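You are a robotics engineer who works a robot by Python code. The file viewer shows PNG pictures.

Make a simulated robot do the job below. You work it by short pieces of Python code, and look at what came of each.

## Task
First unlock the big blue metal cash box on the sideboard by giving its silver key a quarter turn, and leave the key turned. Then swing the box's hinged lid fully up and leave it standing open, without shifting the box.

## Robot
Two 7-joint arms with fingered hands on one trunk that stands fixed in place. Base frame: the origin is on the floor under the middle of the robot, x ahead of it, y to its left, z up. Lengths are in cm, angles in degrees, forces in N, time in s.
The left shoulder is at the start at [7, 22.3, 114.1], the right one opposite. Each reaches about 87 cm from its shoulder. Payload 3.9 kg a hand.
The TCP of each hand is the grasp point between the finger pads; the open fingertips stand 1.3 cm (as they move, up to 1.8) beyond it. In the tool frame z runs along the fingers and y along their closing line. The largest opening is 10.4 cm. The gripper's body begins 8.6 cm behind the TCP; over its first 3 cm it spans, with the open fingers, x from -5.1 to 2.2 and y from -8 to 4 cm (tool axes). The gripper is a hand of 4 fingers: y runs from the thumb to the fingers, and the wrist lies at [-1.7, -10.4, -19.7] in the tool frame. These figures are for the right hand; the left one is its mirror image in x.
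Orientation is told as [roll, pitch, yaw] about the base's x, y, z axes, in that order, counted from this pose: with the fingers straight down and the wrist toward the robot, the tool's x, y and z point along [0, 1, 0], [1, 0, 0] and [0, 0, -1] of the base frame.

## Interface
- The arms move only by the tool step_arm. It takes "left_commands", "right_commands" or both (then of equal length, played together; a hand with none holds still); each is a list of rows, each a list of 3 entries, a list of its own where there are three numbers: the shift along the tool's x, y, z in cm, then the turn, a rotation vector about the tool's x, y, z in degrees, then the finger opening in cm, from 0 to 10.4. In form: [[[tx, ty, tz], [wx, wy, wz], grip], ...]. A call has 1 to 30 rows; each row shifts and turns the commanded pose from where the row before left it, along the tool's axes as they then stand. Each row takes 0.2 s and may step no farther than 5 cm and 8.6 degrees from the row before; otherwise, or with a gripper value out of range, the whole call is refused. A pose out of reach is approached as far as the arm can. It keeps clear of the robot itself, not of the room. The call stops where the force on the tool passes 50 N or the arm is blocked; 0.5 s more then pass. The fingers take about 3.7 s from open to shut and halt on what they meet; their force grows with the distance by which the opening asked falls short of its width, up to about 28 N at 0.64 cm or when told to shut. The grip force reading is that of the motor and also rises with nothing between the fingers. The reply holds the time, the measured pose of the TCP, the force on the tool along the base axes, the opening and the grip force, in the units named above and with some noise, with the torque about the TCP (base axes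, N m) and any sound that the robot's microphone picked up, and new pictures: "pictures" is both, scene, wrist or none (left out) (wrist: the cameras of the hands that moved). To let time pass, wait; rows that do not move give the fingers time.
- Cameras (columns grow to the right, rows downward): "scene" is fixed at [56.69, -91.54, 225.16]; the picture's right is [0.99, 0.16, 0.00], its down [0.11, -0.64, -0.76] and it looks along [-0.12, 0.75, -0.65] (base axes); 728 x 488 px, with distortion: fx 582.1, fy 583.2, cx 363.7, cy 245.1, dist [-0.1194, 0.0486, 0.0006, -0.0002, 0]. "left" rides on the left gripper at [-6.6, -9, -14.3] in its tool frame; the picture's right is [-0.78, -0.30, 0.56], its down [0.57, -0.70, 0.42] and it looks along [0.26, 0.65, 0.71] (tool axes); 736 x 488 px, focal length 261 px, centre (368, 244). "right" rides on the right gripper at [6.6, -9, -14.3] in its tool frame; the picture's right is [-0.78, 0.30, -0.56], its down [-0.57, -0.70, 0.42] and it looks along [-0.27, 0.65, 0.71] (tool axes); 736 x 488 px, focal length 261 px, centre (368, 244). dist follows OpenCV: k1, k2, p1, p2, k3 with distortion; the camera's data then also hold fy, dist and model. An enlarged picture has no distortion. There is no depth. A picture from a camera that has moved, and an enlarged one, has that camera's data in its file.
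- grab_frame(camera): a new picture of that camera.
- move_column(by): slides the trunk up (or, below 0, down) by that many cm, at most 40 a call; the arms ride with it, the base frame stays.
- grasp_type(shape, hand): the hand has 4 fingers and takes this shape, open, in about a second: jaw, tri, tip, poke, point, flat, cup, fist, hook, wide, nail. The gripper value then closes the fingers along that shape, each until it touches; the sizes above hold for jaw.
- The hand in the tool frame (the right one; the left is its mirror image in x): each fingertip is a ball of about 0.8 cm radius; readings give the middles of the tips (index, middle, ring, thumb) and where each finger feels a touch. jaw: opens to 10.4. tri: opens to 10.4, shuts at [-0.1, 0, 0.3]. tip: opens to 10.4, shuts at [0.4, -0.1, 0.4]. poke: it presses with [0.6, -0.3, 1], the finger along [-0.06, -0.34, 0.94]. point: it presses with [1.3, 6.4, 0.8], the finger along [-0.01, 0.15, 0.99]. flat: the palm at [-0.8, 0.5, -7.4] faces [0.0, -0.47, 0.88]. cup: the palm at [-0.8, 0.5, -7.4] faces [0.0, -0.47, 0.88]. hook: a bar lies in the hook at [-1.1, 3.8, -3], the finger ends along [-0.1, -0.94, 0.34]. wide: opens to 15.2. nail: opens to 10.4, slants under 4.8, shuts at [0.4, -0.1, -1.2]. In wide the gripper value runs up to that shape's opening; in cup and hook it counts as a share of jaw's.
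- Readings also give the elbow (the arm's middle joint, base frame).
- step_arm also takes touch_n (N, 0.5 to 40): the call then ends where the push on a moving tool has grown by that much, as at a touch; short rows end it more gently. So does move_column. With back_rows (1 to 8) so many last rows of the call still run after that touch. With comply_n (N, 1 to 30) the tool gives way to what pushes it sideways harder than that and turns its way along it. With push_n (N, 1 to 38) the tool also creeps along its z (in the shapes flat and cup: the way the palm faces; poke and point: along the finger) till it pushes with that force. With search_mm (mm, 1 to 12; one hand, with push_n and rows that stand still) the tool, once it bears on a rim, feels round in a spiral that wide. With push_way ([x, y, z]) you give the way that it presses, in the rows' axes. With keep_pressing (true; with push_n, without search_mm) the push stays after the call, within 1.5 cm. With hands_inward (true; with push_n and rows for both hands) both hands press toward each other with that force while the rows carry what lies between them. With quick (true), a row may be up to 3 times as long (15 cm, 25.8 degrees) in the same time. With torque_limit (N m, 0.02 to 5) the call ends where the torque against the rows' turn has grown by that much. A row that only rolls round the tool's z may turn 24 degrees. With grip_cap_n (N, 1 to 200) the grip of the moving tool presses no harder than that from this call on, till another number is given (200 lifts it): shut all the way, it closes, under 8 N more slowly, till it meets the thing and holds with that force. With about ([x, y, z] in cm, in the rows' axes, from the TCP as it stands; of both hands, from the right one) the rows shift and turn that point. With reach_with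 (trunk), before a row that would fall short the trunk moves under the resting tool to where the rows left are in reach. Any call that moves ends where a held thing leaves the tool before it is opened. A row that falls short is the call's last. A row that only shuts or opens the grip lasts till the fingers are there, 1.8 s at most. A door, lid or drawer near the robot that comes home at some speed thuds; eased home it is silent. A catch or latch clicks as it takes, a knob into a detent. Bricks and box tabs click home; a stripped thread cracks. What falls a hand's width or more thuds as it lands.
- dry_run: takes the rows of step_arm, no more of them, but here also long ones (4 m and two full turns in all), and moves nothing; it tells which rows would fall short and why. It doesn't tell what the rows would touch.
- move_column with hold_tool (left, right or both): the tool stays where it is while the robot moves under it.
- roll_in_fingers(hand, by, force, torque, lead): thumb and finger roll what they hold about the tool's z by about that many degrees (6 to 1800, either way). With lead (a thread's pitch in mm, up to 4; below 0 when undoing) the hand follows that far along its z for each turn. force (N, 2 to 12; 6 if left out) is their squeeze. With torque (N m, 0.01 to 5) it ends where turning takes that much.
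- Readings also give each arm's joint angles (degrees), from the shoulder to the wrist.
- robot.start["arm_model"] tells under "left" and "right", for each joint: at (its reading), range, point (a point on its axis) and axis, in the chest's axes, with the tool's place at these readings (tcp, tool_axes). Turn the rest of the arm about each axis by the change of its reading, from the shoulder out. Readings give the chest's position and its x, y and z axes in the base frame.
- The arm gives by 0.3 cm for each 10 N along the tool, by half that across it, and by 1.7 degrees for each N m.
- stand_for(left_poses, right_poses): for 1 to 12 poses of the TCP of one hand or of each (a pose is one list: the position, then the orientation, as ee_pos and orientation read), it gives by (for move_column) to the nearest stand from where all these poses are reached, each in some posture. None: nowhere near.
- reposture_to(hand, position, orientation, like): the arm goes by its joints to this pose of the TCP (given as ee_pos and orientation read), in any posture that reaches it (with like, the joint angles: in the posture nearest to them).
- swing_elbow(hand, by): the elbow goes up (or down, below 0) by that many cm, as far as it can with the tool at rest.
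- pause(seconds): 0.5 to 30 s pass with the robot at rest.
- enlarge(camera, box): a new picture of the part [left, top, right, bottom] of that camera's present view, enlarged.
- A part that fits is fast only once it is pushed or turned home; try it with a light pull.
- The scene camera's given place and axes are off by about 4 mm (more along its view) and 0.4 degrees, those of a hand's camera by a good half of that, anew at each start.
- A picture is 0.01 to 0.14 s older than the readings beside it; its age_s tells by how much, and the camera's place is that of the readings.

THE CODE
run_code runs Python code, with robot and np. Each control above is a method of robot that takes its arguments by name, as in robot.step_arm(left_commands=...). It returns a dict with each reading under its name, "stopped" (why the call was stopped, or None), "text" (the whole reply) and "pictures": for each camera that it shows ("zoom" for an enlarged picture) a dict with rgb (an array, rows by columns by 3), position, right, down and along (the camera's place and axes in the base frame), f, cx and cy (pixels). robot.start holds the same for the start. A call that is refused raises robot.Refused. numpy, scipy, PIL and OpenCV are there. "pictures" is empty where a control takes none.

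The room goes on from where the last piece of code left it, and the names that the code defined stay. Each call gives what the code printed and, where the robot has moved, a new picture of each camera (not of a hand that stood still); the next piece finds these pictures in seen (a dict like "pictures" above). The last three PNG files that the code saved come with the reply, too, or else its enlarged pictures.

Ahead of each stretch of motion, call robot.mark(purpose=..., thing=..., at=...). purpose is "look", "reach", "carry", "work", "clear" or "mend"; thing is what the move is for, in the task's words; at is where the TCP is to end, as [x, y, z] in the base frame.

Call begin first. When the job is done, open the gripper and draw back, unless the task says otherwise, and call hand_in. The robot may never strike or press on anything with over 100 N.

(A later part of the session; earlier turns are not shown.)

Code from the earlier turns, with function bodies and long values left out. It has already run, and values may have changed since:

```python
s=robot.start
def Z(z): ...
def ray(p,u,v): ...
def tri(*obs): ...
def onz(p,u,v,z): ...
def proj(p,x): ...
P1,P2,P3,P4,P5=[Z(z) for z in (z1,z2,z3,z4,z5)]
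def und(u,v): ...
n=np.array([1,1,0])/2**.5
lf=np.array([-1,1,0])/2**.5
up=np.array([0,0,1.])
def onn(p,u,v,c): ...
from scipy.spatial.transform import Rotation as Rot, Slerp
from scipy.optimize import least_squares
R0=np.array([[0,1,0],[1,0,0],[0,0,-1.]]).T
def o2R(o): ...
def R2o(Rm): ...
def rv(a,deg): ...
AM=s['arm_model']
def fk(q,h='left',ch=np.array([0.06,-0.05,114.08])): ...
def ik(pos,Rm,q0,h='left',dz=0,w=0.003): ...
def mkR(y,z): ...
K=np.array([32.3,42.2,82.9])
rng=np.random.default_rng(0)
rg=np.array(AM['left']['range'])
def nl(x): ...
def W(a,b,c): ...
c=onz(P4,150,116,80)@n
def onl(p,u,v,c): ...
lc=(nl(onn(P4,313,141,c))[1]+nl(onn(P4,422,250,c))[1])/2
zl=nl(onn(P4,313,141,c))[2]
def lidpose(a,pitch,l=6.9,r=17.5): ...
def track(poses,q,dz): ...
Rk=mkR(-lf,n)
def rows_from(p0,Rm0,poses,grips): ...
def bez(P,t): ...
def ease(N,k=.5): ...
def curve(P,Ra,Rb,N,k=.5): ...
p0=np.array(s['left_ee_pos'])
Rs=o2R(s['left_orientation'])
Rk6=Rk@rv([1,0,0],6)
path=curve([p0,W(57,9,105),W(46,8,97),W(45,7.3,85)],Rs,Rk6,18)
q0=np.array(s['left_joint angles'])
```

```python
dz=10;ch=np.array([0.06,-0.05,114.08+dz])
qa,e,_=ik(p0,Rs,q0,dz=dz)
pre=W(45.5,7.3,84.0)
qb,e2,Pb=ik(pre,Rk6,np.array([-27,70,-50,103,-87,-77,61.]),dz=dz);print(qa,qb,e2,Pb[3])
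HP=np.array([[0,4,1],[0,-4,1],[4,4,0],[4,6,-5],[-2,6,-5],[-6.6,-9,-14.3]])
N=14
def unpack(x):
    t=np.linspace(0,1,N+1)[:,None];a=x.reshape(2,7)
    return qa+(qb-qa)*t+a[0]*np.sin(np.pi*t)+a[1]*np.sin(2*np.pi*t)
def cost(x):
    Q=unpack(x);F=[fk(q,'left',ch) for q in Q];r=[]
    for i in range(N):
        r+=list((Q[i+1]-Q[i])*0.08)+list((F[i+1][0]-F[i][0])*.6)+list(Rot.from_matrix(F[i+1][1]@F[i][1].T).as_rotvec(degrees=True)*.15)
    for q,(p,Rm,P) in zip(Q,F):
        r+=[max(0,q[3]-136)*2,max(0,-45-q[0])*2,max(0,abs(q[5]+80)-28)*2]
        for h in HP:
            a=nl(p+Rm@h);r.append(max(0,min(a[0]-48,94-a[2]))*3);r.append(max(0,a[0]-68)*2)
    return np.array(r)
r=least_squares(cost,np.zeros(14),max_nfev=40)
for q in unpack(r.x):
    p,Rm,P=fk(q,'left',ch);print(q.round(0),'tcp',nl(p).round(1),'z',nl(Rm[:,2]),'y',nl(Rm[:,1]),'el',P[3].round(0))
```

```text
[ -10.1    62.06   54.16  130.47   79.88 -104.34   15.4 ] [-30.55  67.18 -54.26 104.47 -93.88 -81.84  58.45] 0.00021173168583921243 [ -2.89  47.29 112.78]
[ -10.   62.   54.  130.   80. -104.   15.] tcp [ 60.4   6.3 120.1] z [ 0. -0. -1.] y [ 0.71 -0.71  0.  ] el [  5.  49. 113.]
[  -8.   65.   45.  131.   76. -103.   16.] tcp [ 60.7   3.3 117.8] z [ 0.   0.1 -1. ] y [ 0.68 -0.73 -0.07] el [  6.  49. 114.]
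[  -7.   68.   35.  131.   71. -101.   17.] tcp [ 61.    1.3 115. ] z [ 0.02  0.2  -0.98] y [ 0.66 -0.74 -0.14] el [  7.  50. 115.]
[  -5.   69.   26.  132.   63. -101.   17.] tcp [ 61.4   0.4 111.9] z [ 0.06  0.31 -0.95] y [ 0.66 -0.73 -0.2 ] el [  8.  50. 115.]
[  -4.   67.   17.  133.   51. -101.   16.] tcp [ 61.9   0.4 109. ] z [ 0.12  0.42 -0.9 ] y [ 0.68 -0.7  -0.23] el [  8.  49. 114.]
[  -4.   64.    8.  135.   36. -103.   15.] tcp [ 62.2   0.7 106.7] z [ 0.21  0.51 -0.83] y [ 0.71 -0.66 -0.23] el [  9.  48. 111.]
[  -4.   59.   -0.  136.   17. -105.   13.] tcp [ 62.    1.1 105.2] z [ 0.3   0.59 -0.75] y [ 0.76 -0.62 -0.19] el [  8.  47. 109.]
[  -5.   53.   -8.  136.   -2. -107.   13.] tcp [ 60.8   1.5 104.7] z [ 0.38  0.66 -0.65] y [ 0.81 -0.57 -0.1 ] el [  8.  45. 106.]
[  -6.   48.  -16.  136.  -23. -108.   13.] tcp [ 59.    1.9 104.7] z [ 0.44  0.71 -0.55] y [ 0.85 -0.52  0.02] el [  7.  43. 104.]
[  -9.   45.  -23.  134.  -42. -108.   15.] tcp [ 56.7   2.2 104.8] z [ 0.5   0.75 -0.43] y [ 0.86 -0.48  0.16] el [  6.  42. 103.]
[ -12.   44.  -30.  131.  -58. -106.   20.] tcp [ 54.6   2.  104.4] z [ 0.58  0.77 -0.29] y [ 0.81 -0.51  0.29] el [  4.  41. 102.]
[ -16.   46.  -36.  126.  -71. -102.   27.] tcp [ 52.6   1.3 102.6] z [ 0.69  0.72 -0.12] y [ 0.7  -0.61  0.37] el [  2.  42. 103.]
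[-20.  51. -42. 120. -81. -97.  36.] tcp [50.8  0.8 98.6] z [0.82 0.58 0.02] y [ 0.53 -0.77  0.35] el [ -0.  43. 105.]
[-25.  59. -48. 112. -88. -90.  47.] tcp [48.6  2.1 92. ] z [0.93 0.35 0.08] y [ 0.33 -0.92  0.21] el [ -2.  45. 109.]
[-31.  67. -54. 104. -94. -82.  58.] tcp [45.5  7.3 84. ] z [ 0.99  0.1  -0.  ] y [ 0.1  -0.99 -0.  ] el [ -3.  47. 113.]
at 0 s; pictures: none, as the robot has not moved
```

```python
robot.mark(purpose='reach',thing='silver key of the cash box',at=[float(v) for v in K])
a=robot.move_column(by=10,hold_tool='both');print(a['text'])
a=robot.grasp_type(shape='tri',hand='left');print(a['text'])
xopt=r.x
def jpath(ts):
    A=xopt.reshape(2,7);out=[]
    for t in ts:
        p,Rm,_=fk(qa+(qb-qa)*t+A[0]*np.sin(np.pi*t)+A[1]*np.sin(2*np.pi*t),'left',ch);out.append((p,Rot.from_matrix(Rm).as_matrix()))
    return out
cur=(np.array(a['left_ee_pos']),o2R(a['left_orientation']))
path=jpath(ease(26,.3))
rows=rows_from(*cur,path,5)
print(max(np.linalg.norm(x[0]) for x in rows),max(np.linalg.norm(x[1]) for x in rows))
print(robot.dry_run(left_commands=rows)['text'])
```

```text
clock: 2.0
left_ee_pos: [38.09, 47.17, 120.04]
left_orientation: [0.0, -0.1, 0.0]
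left_wrist_force: [0.5, 0.1, -0.3]
left_ft_torque: [0.0, 0.0, 0.0]
left_gripper_width: 10.34
left_gripper_force: 0.0
left_shape: jaw
left_fingertips: [[-1.16, 5.9, 0.29], [1.07, 6.01, 0.41], [3.53, 6.0, 0.01], [0.01, -6.03, 0.13]]
left_joint angles: [-9.5, 61.8, 54.1, 130.6, 79.8, -105.1, 15.5]
left_elbow: [5.29, 48.91, 112.62]
right_ee_pos: [61.03, 0.87, 124.34]
right_orientation: [0.0, 0.1, 0.1]
right_wrist_force: [-0.6, 0.3, -1.0]
right_ft_torque: [-0.02, -0.02, 0.01]
right_gripper_width: 10.35
right_gripper_force: 0.1
right_shape: jaw
right_fingertips: [[1.21, 5.9, 0.31], [-1.18, 5.98, 0.4], [-3.49, 6.03, 0.0], [0.0, -5.96, 0.1]]
right_joint angles: [98.1, 43.4, -59.3, 78.0, -109.8, 89.5, -126.7]
right_elbow: [35.67, -29.89, 134.21]
trunk travel left (down, up): [-69.4, 24.6]
chest position: [0.09, 0.08, 124.04]
chest axes: [[1.0, 0.0, -0.0002], [0.0, 1.0, -0.0002], [0.0002, 0.0002, 1.0]]
clock: 2.9
left_ee_pos: [38.08, 47.25, 120.24]
left_orientation: [0.0, -0.1, 0.0]
left_wrist_force: [0.6, -0.1, -0.1]
left_ft_torque: [0.07, -0.04, 0.01]
left_gripper_width: 10.35
left_gripper_force: 0.1
left_shape: tri
left_fingertips: [[-1.16, 5.9, 0.29], [1.07, 6.01, 0.41], [3.02, -0.67, -5.13], [0.01, -6.03, 0.13]]
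left_joint angles: [-9.4, 61.9, 54.2, 130.6, 79.8, -105.2, 15.5]
left_elbow: [5.49, 48.88, 112.29]
right_ee_pos: [61.0, 1.02, 124.48]
right_orientation: [0.0, 0.1, 0.1]
right_wrist_force: [0.6, 0.1, 0.2]
right_ft_torque: [0.01, 0.0, 0.0]
right_gripper_width: 10.35
right_gripper_force: 0.1
right_shape: jaw
right_fingertips: [[1.21, 5.9, 0.31], [-1.18, 5.98, 0.4], [-3.49, 6.03, 0.0], [0.0, -5.96, 0.1]]
right_joint angles: [98.2, 43.4, -59.2, 77.9, -109.8, 89.5, -126.8]
right_elbow: [35.51, -30.04, 134.33]
trunk travel left (down, up): [-69.4, 24.6]
chest position: [0.08, 0.08, 124.04]
chest axes: [[1.0, 0.0, -0.0001], [0.0, 1.0, -0.0001], [0.0001, 0.0001, 1.0]]
4.307446610006018 8.343903098643922
left hand would fall short: row 18, 19, 20, 21, 22, 23, 24, 25, 26 (row 18: joint 1, 4, 6 at its end (1 is at the shoulder); short by 1.2 cm and 6.0 degrees; another posture of the arm reaches the last pose; with reach_with the robot looks for a place from which the rows are in reach)
left fingertips at the last pose, as now bent (base frame): [[31.8, 33.8, 82.8], [31.9, 33.8, 85.1], [23.2, 33.8, 87.0], [22.4, 41.1, 84.0]]
at 3 s; pictures: scene
```

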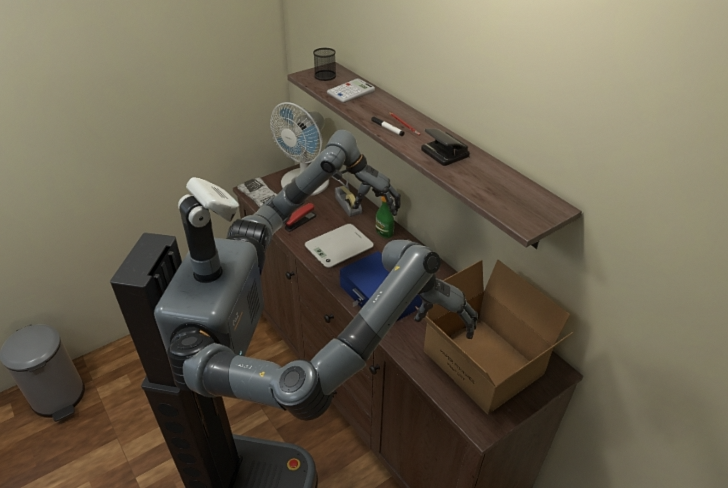

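```python
for t in np.linspace(0,1,11):
    q=qa+(qb-qa)*t;p,Rm,P=fk(q,'left',ch);print(q.round(0),'tcp',nl(p).round(1),'z',nl(Rm[:,2]),'y',nl(Rm[:,1]),'el',P[3].round(0),'wr',P[6].round(0))
def ori(pitch,roll,tilt=0): # roll 0: y up, 90: y to the right
    return rv(lf,pitch)@rv(n,roll)@mkR(up,n)@rv([1,0,0],tilt)
def dry(poses,start=None,g=4):
    st=start or cur
    return robot.dry_run(left_commands=rows_from(*st,poses,g))['text'].split('\n')[0]
turn=[(K,rv(n,-a)@Rk6) for a in (0,30,60,90)]
lid=[lidpose(a,min(a+6-a*.2,86)) for a in range(0,106,15)]
A=[(W(62,6,112),ori(75,35)),(W(62,6,104),ori(55,30)),(W(58,6,99),ori(35,35)),(W(52,6,95),ori(20,50)),(W(47,7,90),ori(8,70,3)),(pre,Rk6)]
print('A',dry(A+turn+lid))
B=[(W(63,6,110),ori(75,45)),(W(63,6,100),ori(55,48)),(W(58,6,96),ori(35,55)),(W(52,6,93),ori(20,65)),(W(47,7,89),ori(8,80,3)),(pre,Rk6)]
print('B',dry(B+turn+lid))
for nm,X in (('A',A),('B',B)):
    for q,e,el in track(X,qa,10): print(nm,q.round(0),round(e,2),el.round(0))
```

```text
[ -10.   62.   54.  130.   80. -104.   15.] tcp [ 60.4   6.3 120.1] z [ 0. -0. -1.] y [ 0.71 -0.71  0.  ] el [  5.  49. 113.] wr [ 31.  49. 135.]
[ -12.   63.   43.  128.   63. -102.   20.] tcp [ 64.6   8.1 115.2] z [-0.    0.14 -0.99] y [ 0.85 -0.53 -0.07] el [  5.  49. 113.] wr [ 34.  50. 131.]
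[ -14.   63.   32.  125.   45. -100.   24.] tcp [ 67.6  10.5 110.6] z [ 0.02  0.31 -0.95] y [ 0.93 -0.36 -0.1 ] el [  4.  49. 112.] wr [ 36.  50. 126.]
[-16.  64.  22. 123.  28. -98.  28.] tcp [ 69.5  13.  106.6] z [ 0.06  0.49 -0.87] y [ 0.97 -0.23 -0.06] el [  4.  49. 112.] wr [ 38.  50. 121.]
[-18.  64.  11. 120.  10. -95.  33.] tcp [ 70.4  15.1 103.4] z [ 0.14  0.66 -0.74] y [ 0.98 -0.17  0.03] el [  3.  48. 112.] wr [ 38.  49. 116.]
[-20.  65.  -0. 117.  -7. -93.  37.] tcp [ 70.3  16.  100.9] z [ 0.25  0.78 -0.57] y [ 0.97 -0.22  0.12] el [  2.  48. 112.] wr [ 38.  47. 110.]
[-22.  65. -11. 115. -24. -91.  41.] tcp [69.2 15.6 98.4] z [ 0.4   0.84 -0.37] y [ 0.92 -0.35  0.19] el [  1.  48. 112.] wr [ 36.  44. 104.]
[-24.  66. -22. 112. -42. -89.  46.] tcp [66.5 13.9 95.6] z [ 0.58  0.8  -0.18] y [ 0.82 -0.54  0.2 ] el [  0.  48. 112.] wr [32. 41. 99.]
[-26.  66. -33. 110. -59. -86.  50.] tcp [62.  11.4 92.1] z [ 0.76  0.65 -0.04] y [ 0.65 -0.75  0.16] el [ -1.  48. 112.] wr [27. 37. 93.]
[-29.  67. -43. 107. -77. -84.  54.] tcp [55.1  8.8 88. ] z [0.91 0.41 0.03] y [ 0.41 -0.91  0.08] el [ -2.  47. 112.] wr [20. 33. 89.]
[-31.  67. -54. 104. -94. -82.  58.] tcp [45.5  7.3 84. ] z [ 0.99  0.1  -0.  ] y [ 0.1  -0.99 -0.  ] el [ -3.  47. 113.] wr [12. 30. 86.]
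A left hand would fall short: row 2, 3, 4, 5, 6, 7, 8, 9, 10, 11, 12, 13, 14, 15, 16, 17 (row 2: the arm would meet the robot's body; short by 4.9 cm and 12.0 degrees; another posture of the arm reaches the last pose; with reach_with the robot looks for a place from which the rows are in reach)
B left hand would fall short: row 5, 6, 7, 14, 15, 16, 17, 18 (row 5: the arm would meet the robot's body; short by 0.7 cm and 2.0 degrees; another posture of the arm reaches the last pose; with reach_with the robot looks for a place from which the rows are in reach)
A [-23.  45.  42. 144.  47. -85.  16.] 0.0 [ -1.  44. 106.]
A [-44.  34.  20. 144.  -2. -45.  31.] 0.01 [-11.  38. 107.]
A [-48.  -4.   9. 136. -27.  -6.   8.] 0.0 [-13.  19. 102.]
A [-58. -16.   5. 128. -31.  25. -14.] 0.0 [-14.  12. 106.]
A [-63. -21.   4. 119. -36.  41. -37.] 0.0 [-14.   9. 107.]
A [-59. -23.   5. 108. -35.  43. -64.] 0.0 [-12.   8. 106.]
B [-23.  45.  43. 140.  53. -81.   3.] 0.0 [ -1.  44. 106.]
B [-36.  22.  24. 141.  24. -47. -15.] 0.0 [ -9.  33. 102.]
B [-51.   8.  10. 139.   9. -12. -33.] 0.0 [-15.  24. 104.]
B [-62.   3.  -1. 133.  -1.  14. -48.] 0.0 [-18.  20. 108.]
B [-66.  -8.  -3. 122. -21.  30. -56.] 0.01 [-17.  14. 109.]
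B [-61. -16.  -1. 110. -23.  39. -73.] 0.0 [-15.  11. 107.]
at 3 s; pictures: scene
```

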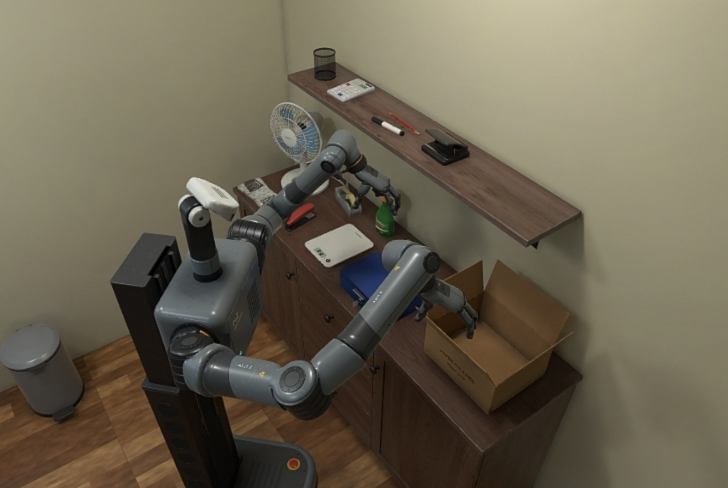

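```python
def track0(poses,q,dz,g=0.0):
    out=[]
    for p,Rm in poses:
        q,e,P=ik(p,Rm,q+g*(rg.mean(1)-q),dz=dz);out.append((q,e,P[3]))
    return out
def lin(t,qb_): 
    p,Rm,_=fk(qa+(qb_-qa)*t,'left',ch);return p,Rot.from_matrix(Rm).as_matrix()
def cand(ctrl,N=20,tf=1.0,Re=Rk6):
    qb_,_,_=ik(ctrl[-1],Re,qb,dz=10)
    return [(bez(ctrl,t),lin(1-(1-t)**tf,qb_)[1]) for t in np.arange(1,N+1)/N]
turn=[(K,rv(n,-a)@Rk6) for a in (0,90)]
for nm,ctrl,tf in [('C',[p0,W(72,16,104),W(66,14,98),W(45,8,98),pre],1.3),('D',[p0,W(68,14,108),W(62,14,100),W(45,10,98),pre],1.6),('E',[p0,W(68,20,108),W(62,20,100),W(45,12,98),pre],1.3),('F',[p0,W(75,16,106),W(74,16,98),W(45,8,100),pre],1.3)]:
    X=cand(ctrl,tf=tf)
    print(nm,dry(X+turn+lid))
    for (q,e,el),(p,_) in list(zip(track0(X,qa,10),X))[1::2]: print('   ',q.round(0),round(e,2),el.round(0),nl(p).round(1))
```

```text
C every row is in reach
    [ -18.   63.   45.  130.   61. -101.   22.] 0.0 [  3.  49. 113.] [ 64.    9.5 114.3]
    [-25.  68.  33. 131.  42. -98.  33.] 0.0 [  1.  49. 115.] [ 65.6  11.5 109.5]
    [-28.  75.  17. 132.  24. -99.  45.] 0.0 [  2.  50. 118.] [ 65.4  12.5 105.7]
    [ -26.   84.   -4.  133.    8. -104.   56.] 0.0 [  4.  51. 121.] [ 63.6  12.6 102.6]
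    [ -17.   83.  -28.  132.  -13. -111.   57.] 0.0 [  5.  51. 119.] [ 60.6  12.1 100. ]
    [ -14.   79.  -46.  129.  -35. -113.   53.] 0.0 [  5.  50. 117.] [56.9 11.2 97.7]
    [ -14.   77.  -58.  126.  -54. -111.   51.] 0.0 [  4.  50. 115.] [52.8 10.  95.3]
    [ -15.   76.  -67.  121.  -68. -106.   50.] 0.0 [  3.  50. 115.] [49.1  8.8 92.5]
    [-15.  76. -73. 115. -78. -99.  53.] 0.0 [  3.  49. 115.] [46.4  7.9 88.8]
    [-13.  73. -77. 105. -84. -93.  59.] 0.0 [  3.  49. 113.] [45.5  7.3 84. ]
D every row is in reach
    [ -19.   66.   45.  133.   60. -104.   28.] 0.0 [  3.  49. 115.] [ 62.6   9.  115.5]
    [ -26.   74.   32.  136.   41. -104.   40.] 0.0 [  2.  50. 118.] [ 63.3  10.8 111.4]
    [ -32.   84.   16.  138.   23. -106.   53.] 0.0 [  3.  51. 122.] [ 62.7  11.8 107.8]
    [ -26.   96.  -11.  139.    7. -110.   64.] 0.0 [  6.  51. 126.] [ 60.8  12.2 104.7]
    [ -17.   89.  -38.  137.  -22. -114.   57.] 0.0 [  6.  51. 122.] [ 58.1  12.1 101.8]
    [ -17.   86.  -52.  132.  -45. -112.   54.] 0.0 [  4.  51. 120.] [54.9 11.6 99. ]
    [ -19.   84.  -61.  128.  -62. -107.   53.] 0.0 [  3.  51. 119.] [51.5 10.7 96.1]
    [ -19.   82.  -67.  122.  -74. -101.   54.] 0.0 [  3.  50. 118.] [48.4  9.6 92.9]
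    [-18.  79. -71. 115. -82. -96.  56.] 0.0 [  2.  50. 116.] [46.2  8.4 89. ]
    [-15.  72. -74. 105. -86. -92.  58.] 0.0 [  2.  49. 113.] [45.5  7.3 84. ]
E every row is in reach
    [ -19.   62.   50.  132.   63. -104.   21.] 0.0 [  2.  49. 113.] [ 62.6  11.  115.5]
    [ -28.   64.   41.  135.   44. -102.   29.] 0.0 [ -1.  49. 114.] [ 63.3  14.2 111.4]
    [ -37.   68.   29.  138.   23. -101.   38.] 0.0 [ -3.  49. 117.] [ 62.7  16.  107.8]
    [ -44.   75.   14.  140.    2. -102.   49.] 0.0 [ -3.  50. 120.] [ 60.8  16.7 104.7]
    [ -42.   84.   -8.  139.  -16. -108.   58.] 0.0 [ -0.  50. 122.] [ 58.1  16.4 101.8]
    [ -34.   81.  -32.  134.  -39. -110.   56.] 0.0 [  0.  50. 119.] [54.9 15.2 99. ]
    [ -31.   78.  -46.  128.  -59. -107.   53.] 0.0 [ -0.  50. 117.] [51.5 13.5 96.1]
    [ -29.   76.  -55.  121.  -74. -102.   52.] 0.0 [ -1.  49. 116.] [48.4 11.5 92.9]
    [-27.  74. -61. 114. -83. -94.  54.] 0.0 [ -1.  49. 115.] [46.2  9.3 89. ]
    [-23.  70. -64. 105. -89. -87.  58.] 0.0 [ -0.  48. 113.] [45.5  7.3 84. ]
F every row is in reach
    [ -17.   65.   44.  127.   62. -100.   22.] 0.0 [  3.  49. 114.] [ 65.3   9.6 114.9]
    [-22.  71.  32. 126.  44. -97.  31.] 0.0 [  3.  50. 116.] [ 68.   11.8 110.4]
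    [-25.  78.  17. 126.  27. -96.  42.] 0.0 [  3.  51. 119.] [ 68.7  13.  106.6]
    [-24.  84.  -2. 127.  11. -99.  53.] 0.0 [  4.  51. 121.] [ 67.4  13.3 103.6]
    [ -18.   85.  -23.  128.   -9. -105.   56.] 0.0 [  5.  51. 120.] [ 64.4  12.9 101. ]
    [ -17.   82.  -39.  128.  -31. -108.   54.] 0.0 [  5.  51. 118.] [60.1 11.9 98.7]
    [ -17.   80.  -52.  126.  -51. -107.   52.] 0.0 [  4.  50. 117.] [55.2 10.5 96.2]
    [ -19.   78.  -62.  122.  -68. -103.   51.] 0.0 [  2.  50. 116.] [50.5  9.1 93.3]
    [-18.  76. -69. 116. -79. -97.  53.] 0.0 [  2.  49. 115.] [46.8  8.  89.4]
    [-16.  72. -73. 105. -86. -91.  58.] 0.0 [  2.  49. 113.] [45.5  7.3 84. ]
at 3 s; pictures: scene
```

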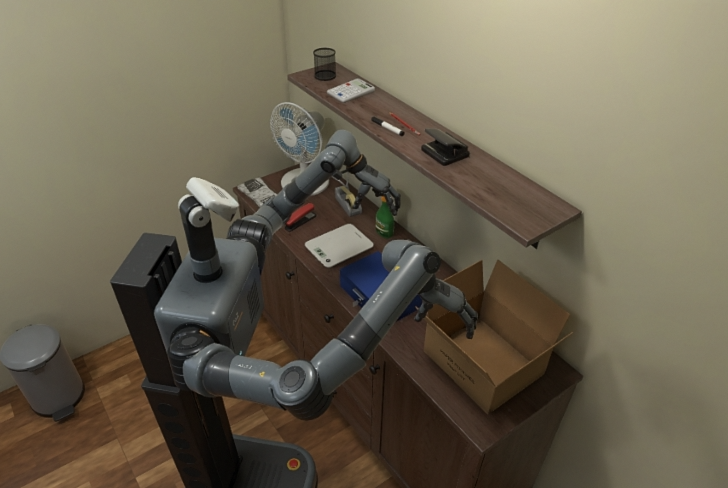

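```python
ctrl=[p0,W(72,16,104),W(66,14,98),W(45,8,98),W(46.5,7.1,83.4)]
qb_,_,_=ik(ctrl[-1],Rk6,qb,dz=10)
X=[(bez(ctrl,t),lin(1-(1-min(t,1))**1.3,qb_)[1]) for t in ease(22,.6)]
X[-1]=(ctrl[-1],Rk6)
rows=rows_from(*cur,X,list(np.maximum(np.linspace(10,1.5,22),3.0)))
print(max(np.linalg.norm(x[0]) for x in rows),max(np.linalg.norm(x[1]) for x in rows))
t=robot.dry_run(left_commands=rows)['text'];print(t)
def show(a):
    print('stopped',a['stopped'],'t',a['clock']);Rm=o2R(a['left_orientation'])
    print('tcp',nl(a['left_ee_pos']),'z',nl(Rm[:,2]).round(3),'y',nl(Rm[:,1]).round(3))
    print('F',nl(a['left_wrist_force']),'T',nl(a['left_ft_torque']))
    print('\n'.join(l for l in a['text'].split('\n') if not l.startswith(('right','chest axes','clock'))))
if t.startswith('every'):
    a=robot.step_arm(left_commands=rows);cmd=X[-1];show(a)
```

```text
2.72098158044483 9.330673460448217
every row is in reach
left fingertips at the last pose, as now bent (base frame): [[32.6, 34.3, 82.2], [32.7, 34.3, 84.5], [24.1, 34.3, 86.4], [23.2, 41.6, 83.4]]
Traceback (most recent call last):
  File "code13", line 15, in <module>
    a=robot.step_arm(left_commands=rows);cmd=X[-1];show(a)
Refused: row 7 steps farther than a row can; nothing moved
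at 3 s; pictures: scene
```

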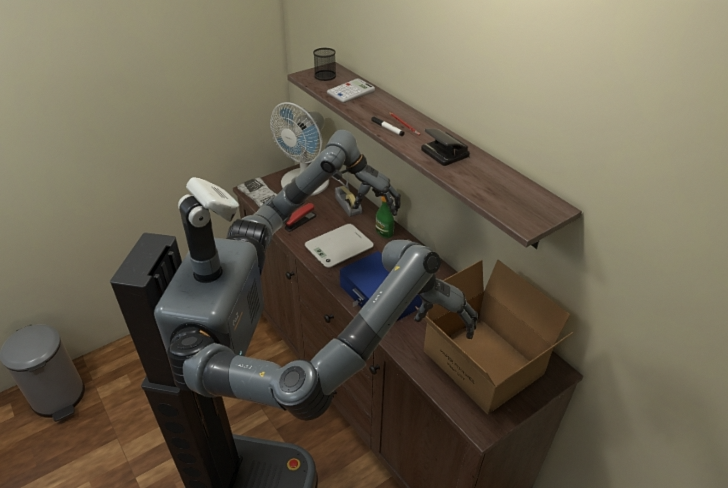

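```python
X=[(bez(ctrl,t),lin(1-(1-min(t,1))**1.3,qb_)[1]) for t in ease(25,.6)]
X[-1]=(ctrl[-1],Rk6)
rows=rows_from(*cur,X,list(np.maximum(np.linspace(10,1.5,25),3.0)))
t=robot.dry_run(left_commands=rows)['text'];print(t)
if t.startswith('every'):
    a=robot.step_arm(left_commands=rows);cmd=X[-1];show(a)
```

```text
every row is in reach
left fingertips at the last pose, as now bent (base frame): [[32.6, 34.4, 82.2], [32.7, 34.4, 84.5], [24.1, 34.3, 86.4], [23.2, 41.7, 83.4]]
stopped None t 8.4
tcp [46.36  7.01 83.28] z [ 0.99  0.11 -0.  ] y [ 0.11 -0.99  0.  ]
F [-0.78  1.06  0.1 ] T [0.01 0.02 0.01]
left_ee_pos: [27.82, 37.74, 83.28]
left_orientation: [90.0, 0.0, -38.7]
left_wrist_force: [-1.3, 0.2, 0.1]
left_ft_torque: [-0.01, 0.02, 0.01]
left_gripper_width: 2.96
left_gripper_force: 0.0
left_shape: tri
left_fingertips: [[-0.92, 2.24, 0.41], [1.14, 2.28, 0.4], [3.0, -0.72, -5.3], [0.03, -2.47, 0.34]]
left_joint angles: [-16.7, 71.0, -70.6, 103.3, -86.0, -89.5, 58.9]
left_elbow: [1.73, 48.52, 112.61]
left joints allow a turn about the tool's z of: [220.0, -120.0]
trunk travel left (down, up): [-69.4, 24.6]
chest position: [-0.08, -0.05, 124.03]
at 8 s; pictures: scene, left
```

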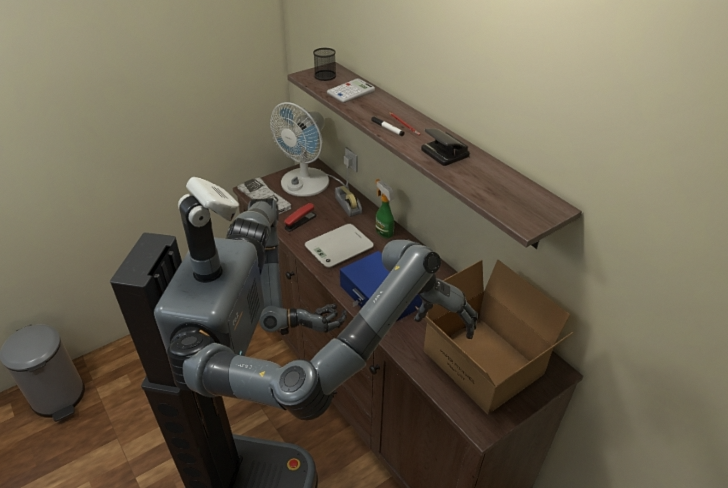

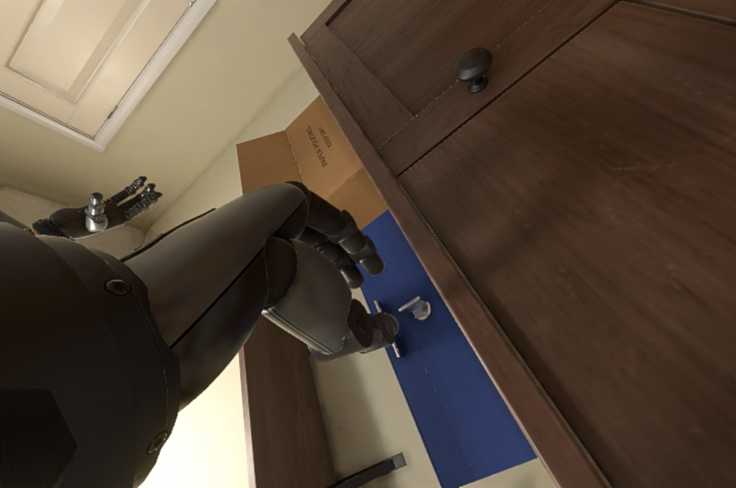

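```python
L1=seen['left']
Q1=Z(robot.enlarge(camera='left',box=[330,240,460,370]))
Q2=Z(robot.enlarge(camera='left',box=[385,285,445,330]))
Q3=Z(robot.enlarge(camera='scene',box=[300,280,385,340]))
print(nl(L1['position']))
```

```text
[31.11 14.55 76.73]
at 8 s; pictures: 029_zoom.png, 030_zoom.png, 031_zoom.png
```

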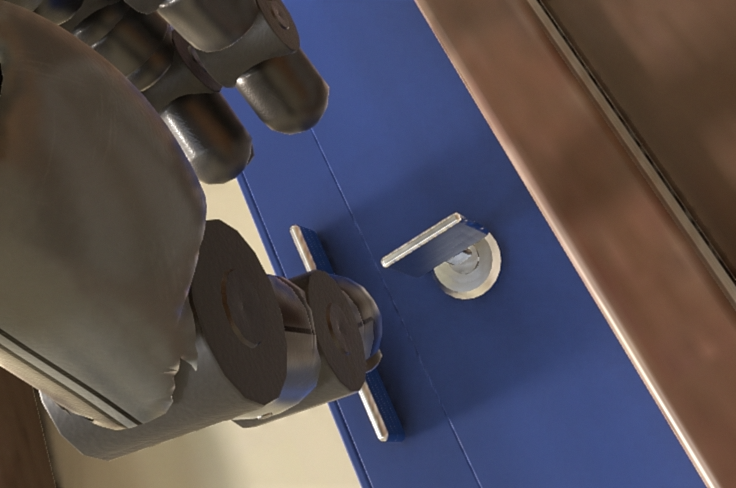

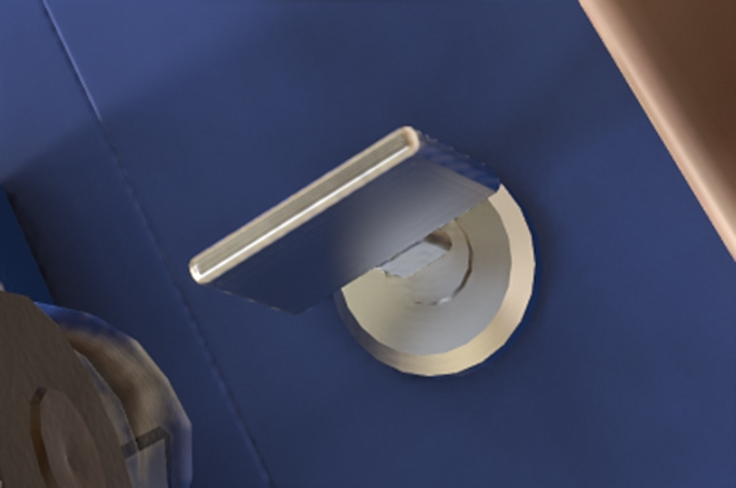

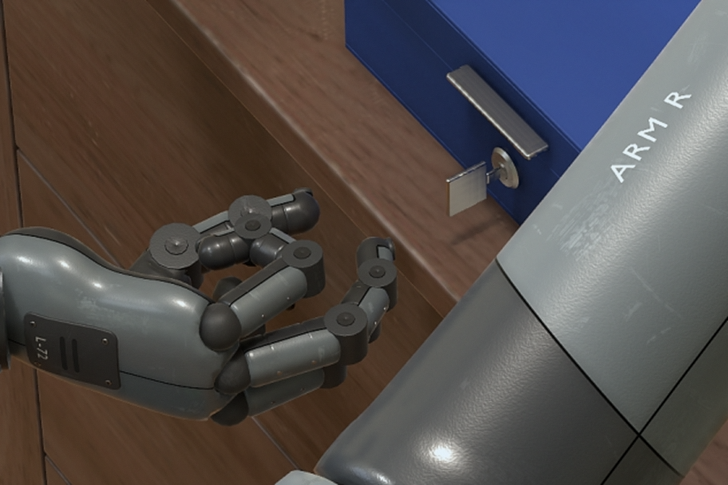

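```python
for k,o in {'bow out top':((P2,460,271),(Q2,194,273)),'lip out R':((P2,380,122),(Q1,291,229)),'lip out L':((P2,343,349),(Q1,380,440))}.items():
    x,e=tri(*o);print(k,nl(x),e)
bt=nl(tri((P2,460,271),(Q2,194,273))[0])
print('bow out top/bottom',nl(onn(Q2,194,273,bt[0])),nl(onn(Q2,414,135,bt[0])))
print('bow in',nl(onl(Q2,297,313,bt[1]+.1)),nl(onl(Q2,500,185,bt[1]+.1)))
print('lock c',nl(onn(Q2,436,272,bt[0]+3.0)))
print('edge',nl(onn(Q1,417,0,50.6)),nl(onn(Q1,712,487,50.6)))
print('seam',nl(onn(Q1,313,130,bt[0]+3.1)),nl(onn(Q1,477,487,bt[0]+3.1)))
print('top',nl(onn(Q1,238,180,bt[0]+3.1)),nl(onn(Q1,362,487,bt[0]+3.1)))
print('FL top',tri((P1,370,443),(L1,443,491)))
pm=np.array(a['left_ee_pos']);Rm=o2R(a['left_orientation'])
for t in a['left_fingertips']:
    x=pm+Rm@t;print(nl(x),proj(Q1,x),proj(Q3,x))
print('bow top in scene',proj(Q3,W(*bt)))
```

```text
bow out top [52.23  6.92 83.97] [0.02, 0.02]
lip out R [54.27  3.99 86.63] [0.03, 0.03]
lip out L [54.25  9.82 86.65] [0.0, 0.0]
bow out top/bottom [52.23  6.94 83.97] [52.23  6.94 81.84]
bow in [54.17  7.02 83.95] [54.1   7.02 81.85]
lock c [55.23  7.   82.98]
edge [50.6   2.65 79.86] [50.6  13.8  79.85]
seam [55.33  1.33 85.2 ] [55.33 11.55 85.32]
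top [55.33  1.28 88.04] [55.33 10.34 88.05]
FL top (array([25.61, 52.78, 88.08]), [0.02, 0.02])
[47.01  4.83 82.36] [290.12  89.54] [399.59 288.56]
[47.01  4.79 84.42] [210.29 143.87] [399.09 254.8 ]
[41.01  7.15 86.28] [-64.03 244.45] [242.01 251.96]
[46.42  9.51 83.31] [331.24 328.3 ] [323.83 210.98]
bow top in scene [474.3 177.6]
at 8 s; pictures: none, as the robot has not moved
```

```python
Q4=Z(robot.enlarge(camera='scene',box=[310,298,352,326]))
Q5=Z(robot.enlarge(camera='left',box=[300,270,420,370]))
```

```text
at 8 s; pictures: 032_zoom.png, 033_zoom.png
```

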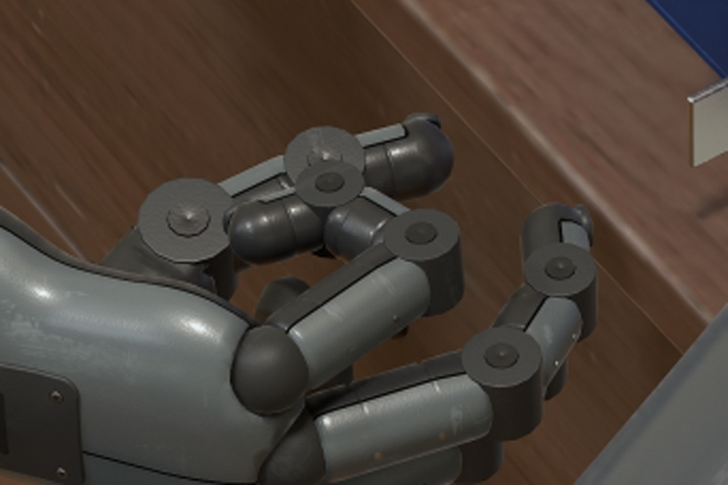

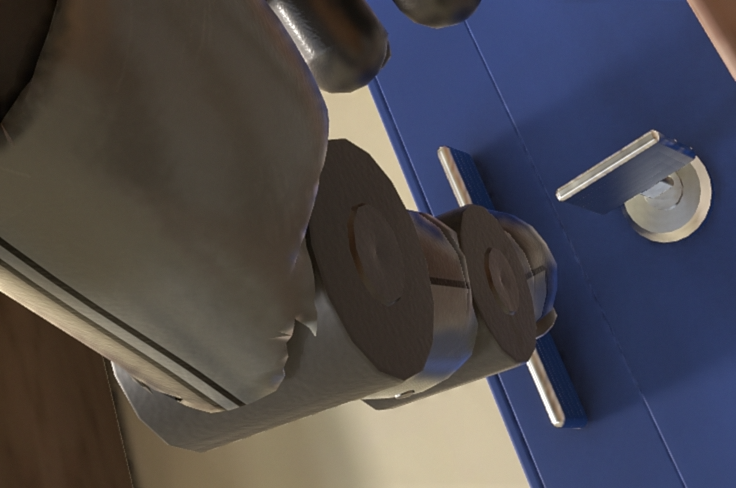

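```python
tip=pm+Rm@a['left_fingertips'][3]
off=proj(Q4,tip)-np.array([415,158]);print(off,proj(Q5,tip))
for nm,u4,u5 in [('distal',(330,178),(452,318)),('mid',(193,237),(268,305))]:
    x,e=tri((Q4,*(np.array(u4)+off)),(Q5,*u5));print(nm,Rm.T@(x-pm),e)
# outermost thumb outline points in the hand camera, at the joints' tool z
for uv,zt in [((378,408),-1.6),((520,360),-1.6),((200,450),-4.5),((410,378),-4.5)]:
    o,d=ray(Q5,*uv);o=Rm.T@(o-pm);d=Rm.T@d;print(uv,o+d*(zt-o[2])/d[2])
```

```text
[46.   -2.55] [491.03 280.38]
distal [-0.12 -3.38 -1.38] [0.01, 0.01]
mid [-0.05 -3.92 -4.84] [0.04, 0.04]
(378, 408) [ 1.03 -3.94 -1.6 ]
(520, 360) [-0.83 -4.3  -1.6 ]
(200, 450) [ 1.3  -4.59 -4.5 ]
(410, 378) [-1.09 -5.05 -4.5 ]
at 8 s; pictures: none, as the robot has not moved
```

```python
g=robot.grab_frame(camera='left');print(g.keys(),nl(g['pictures']['left']['position']))
# estimate of the commanded pose: start pose (mean of readings) plus the rows so far
st=np.mean([[38.21,47.19,120.13],[38.09,47.17,120.04],[38.08,47.25,120.24]],0)
est=cmd[0]+(st-cur[0]);est=(est*3+pm*2)/5;print(nl(est))
cmd=(est,cmd[1])
Rg=Rk@rv([1,0,0],15)
KP=W(52.95,6.87,82.9)
pg=KP-Rg@np.array([0.1,0.0,0.37]);print(nl(pg))
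X=curve([cmd[0],(cmd[0]+pg)/2,pg],cmd[1],Rg,8,.8)
turn=[(KP+rv(n,-t)@(pg-KP),rv(n,-t)@Rg) for t in (50,100)]
turn2=[(KP+rv(n,t)@(pg-KP),rv(n,t)@Rg) for t in (50,100)]
print(dry(X+turn+lid,cmd));print(dry(X+turn2,cmd))
if dry(X+turn,cmd).startswith('every'):
    robot.mark(purpose='reach',thing='silver key of the cash box',at=[float(v) for v in pg])
    a=robot.step_arm(left_commands=rows_from(*cmd,X,[2.6,2.2,1.8,1.4,1.4,1.4,1.4,1.4]));cmd=X[-1];show(a)
    Q1=Z(robot.enlarge(camera='left',box=[320,240,440,350]))
    Q3=Z(robot.enlarge(camera='scene',box=[325,282,380,322]))
```

```text
dict_keys(['stopped', 'text', 'taken', 'pictures']) [31.11 14.55 76.73]
[46.44  7.03 83.29]
[52.59  6.77 82.8 ]
every row is in reach
every row is in reach
stopped None t 10.3
tcp [52.7   6.82 82.84] z [ 0.97  0.26 -0.  ] y [ 0.26 -0.97  0.  ]
F [ 0.49  0.07 -0.6 ] T [-0.03 -0.01  0.02]
left_ee_pos: [32.44, 42.09, 82.84]
left_orientation: [90.0, -0.1, -30.1]
left_wrist_force: [0.3, 0.4, -0.6]
left_ft_torque: [-0.01, -0.03, 0.02]
left_gripper_width: 1.4
left_gripper_force: 0.0
left_shape: tri
left_fingertips: [[-0.81, 1.54, 0.32], [1.03, 1.5, 0.45], [2.97, -0.78, -5.34], [-0.07, -1.51, 0.27]]
left_joint angles: [-14.0, 69.3, -65.2, 100.6, -76.1, -86.8, 58.2]
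left_elbow: [2.95, 48.16, 112.04]
left joints allow a turn about the tool's z of: [210.0, -120.0]
trunk travel left (down, up): [-69.4, 24.6]
chest position: [-0.06, -0.04, 124.03]
at 10 s; pictures: scene, left, 039_zoom.png, 040_zoom.png
```

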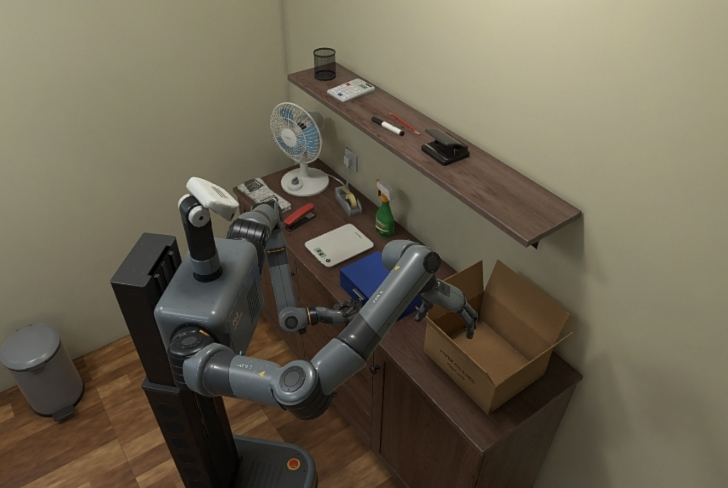

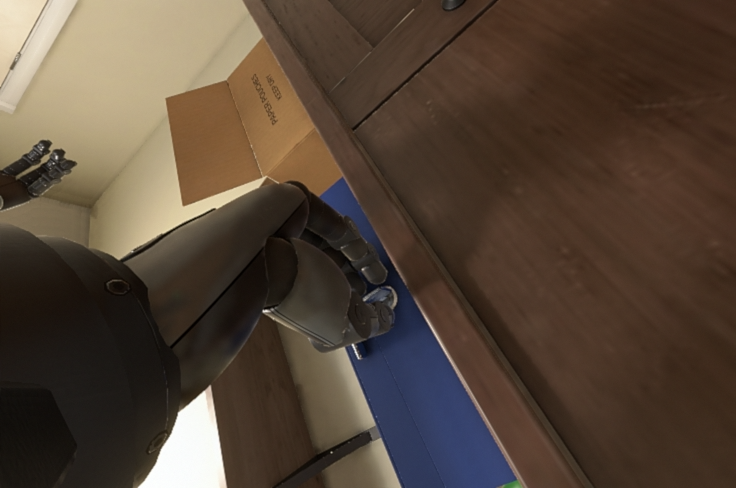

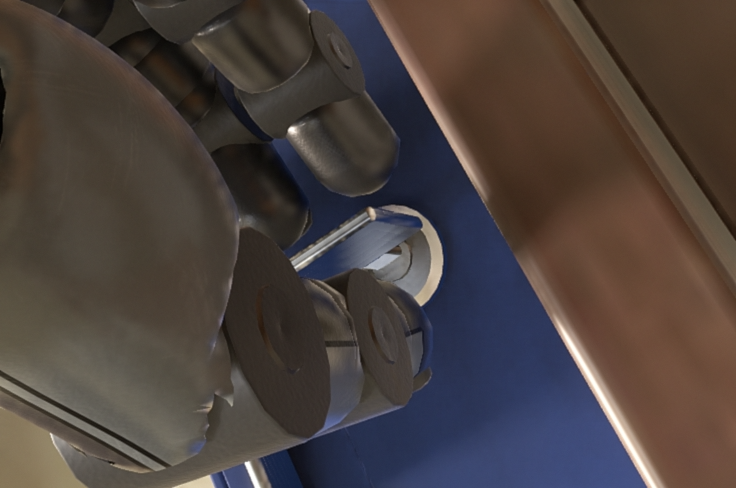

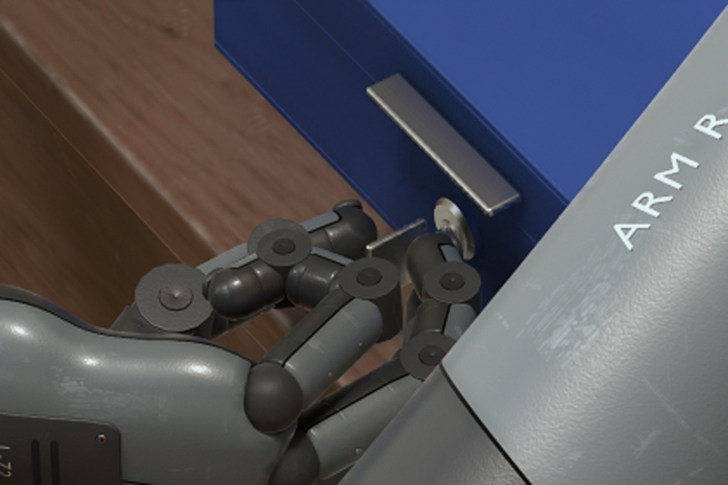

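```python
a=robot.step_arm(left_commands=[[[0,0,0],[0,0,0],0]]*3,grip_cap_n=16);show(a)
Q1=Z(robot.enlarge(camera='left',box=[320,240,440,350]))
Q3=Z(robot.enlarge(camera='scene',box=[325,282,380,322]))
```

```text
stopped None t 11.8
tcp [52.69  6.93 82.91] z [ 0.97  0.26 -0.  ] y [ 0.26 -0.97  0.  ]
F [-0.71  2.83 -0.5 ] T [ 0.06  0.03 -0.08]
left_ee_pos: [32.36, 42.16, 82.91]
left_orientation: [90.0, 0.0, -30.2]
left_wrist_force: [-2.5, 1.5, -0.5]
left_mean force: [-0.58, 0.09, 0.06]
left_ft_torque: [0.02, 0.06, -0.08]
left_gripper_width: 0.0
left_gripper_force: 15.5
left_shape: tri
left_fingertips: [[-0.71, 0.81, 0.31], [1.04, 0.85, 0.32], [3.03, -0.75, -5.9], [0.08, -0.63, 0.31]]
left_touch: [[-0.66, 0.21, 0.47], [1.12, 0.18, 0.51], -, [0.1, -0.13, 0.07]]
left_joint angles: [-14.0, 69.5, -65.2, 100.5, -76.2, -86.8, 58.4]
left_elbow: [2.66, 48.66, 111.66]
left joints allow a turn about the tool's z of: [210.0, -120.0]
trunk travel left (down, up): [-69.4, 24.6]
chest position: [-0.08, -0.04, 124.03]
at 12 s; pictures: scene, left, 043_zoom.png, 044_zoom.png
```

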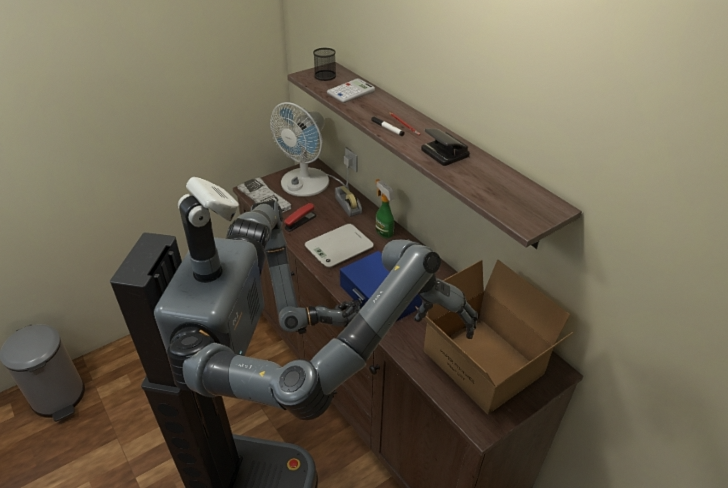

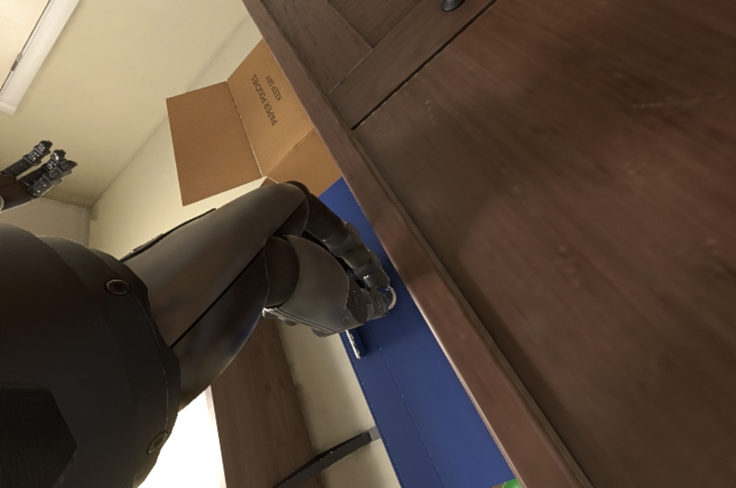

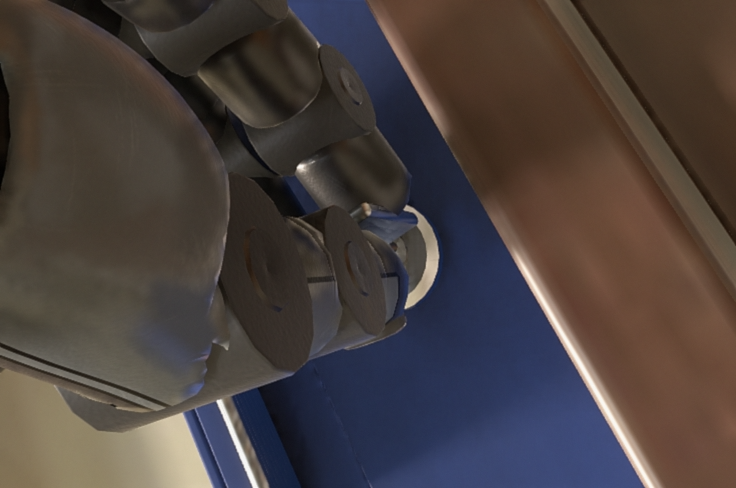

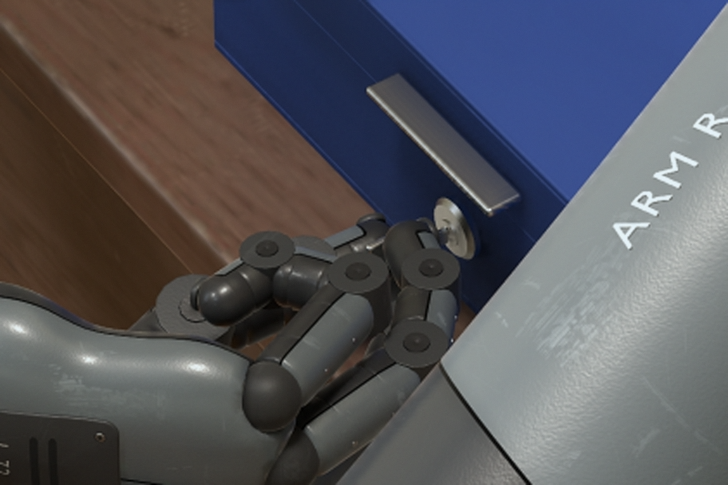

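```python
KA=W(52.95,6.85,82.88)
def kp(t): return (KA+rv(n,-t)@(pg-KA),rv(n,-t)@Rg)
robot.mark(purpose='work',thing='silver key of the cash box',at=[float(v) for v in kp(90)[0]])
X=[kp(t) for t in (2,5,8,12,16,20,24)]
a=robot.step_arm(left_commands=rows_from(*cmd,X,0),torque_limit=0.14);show(a)
if not a['stopped']: cmd=X[-1]
Q1=Z(robot.enlarge(camera='left',box=[320,240,440,350]))
Q3=Z(robot.enlarge(camera='scene',box=[325,282,380,322]))
```

```text
stopped stopped in row 7 (left hand): the torque grew by the amount asked; the commanded pose is now the measured one t 14.1
tcp [52.78  6.75 82.79] z [ 0.97  0.24 -0.08] y [ 0.25 -0.92  0.32]
F [-0.71  0.57  1.3 ] T [ 0.18  0.03 -0.1 ]
left_ee_pos: [32.55, 42.09, 82.79]
left_orientation: [85.3, -18.4, -29.8]
left_wrist_force: [-0.9, -0.1, 1.3]
left_ft_torque: [0.11, 0.15, -0.1]
left_gripper_width: 0.0
left_gripper_force: 15.6
left_shape: tri
left_fingertips: [[-0.7, 0.44, 0.28], [1.18, 0.99, 0.35], [2.91, -0.39, -6.5], [0.14, -0.84, 0.3]]
left_touch: [[-0.55, -0.15, 0.3], [1.13, 0.45, 0.51], -, [0.03, -0.32, 0.02]]
left_joint angles: [-13.6, 66.7, -65.0, 96.1, -80.1, -92.3, 77.6]
left_elbow: [2.84, 47.7, 110.21]
left joints allow a turn about the tool's z of: [150.0, -110.0]
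trunk travel left (down, up): [-69.4, 24.6]
chest position: [-0.1, -0.04, 124.02]
stopped in row 7 (left hand): the torque grew by the amount asked; the commanded pose is now the measured one
at 14 s; pictures: scene, left, 047_zoom.png, 048_zoom.png
```

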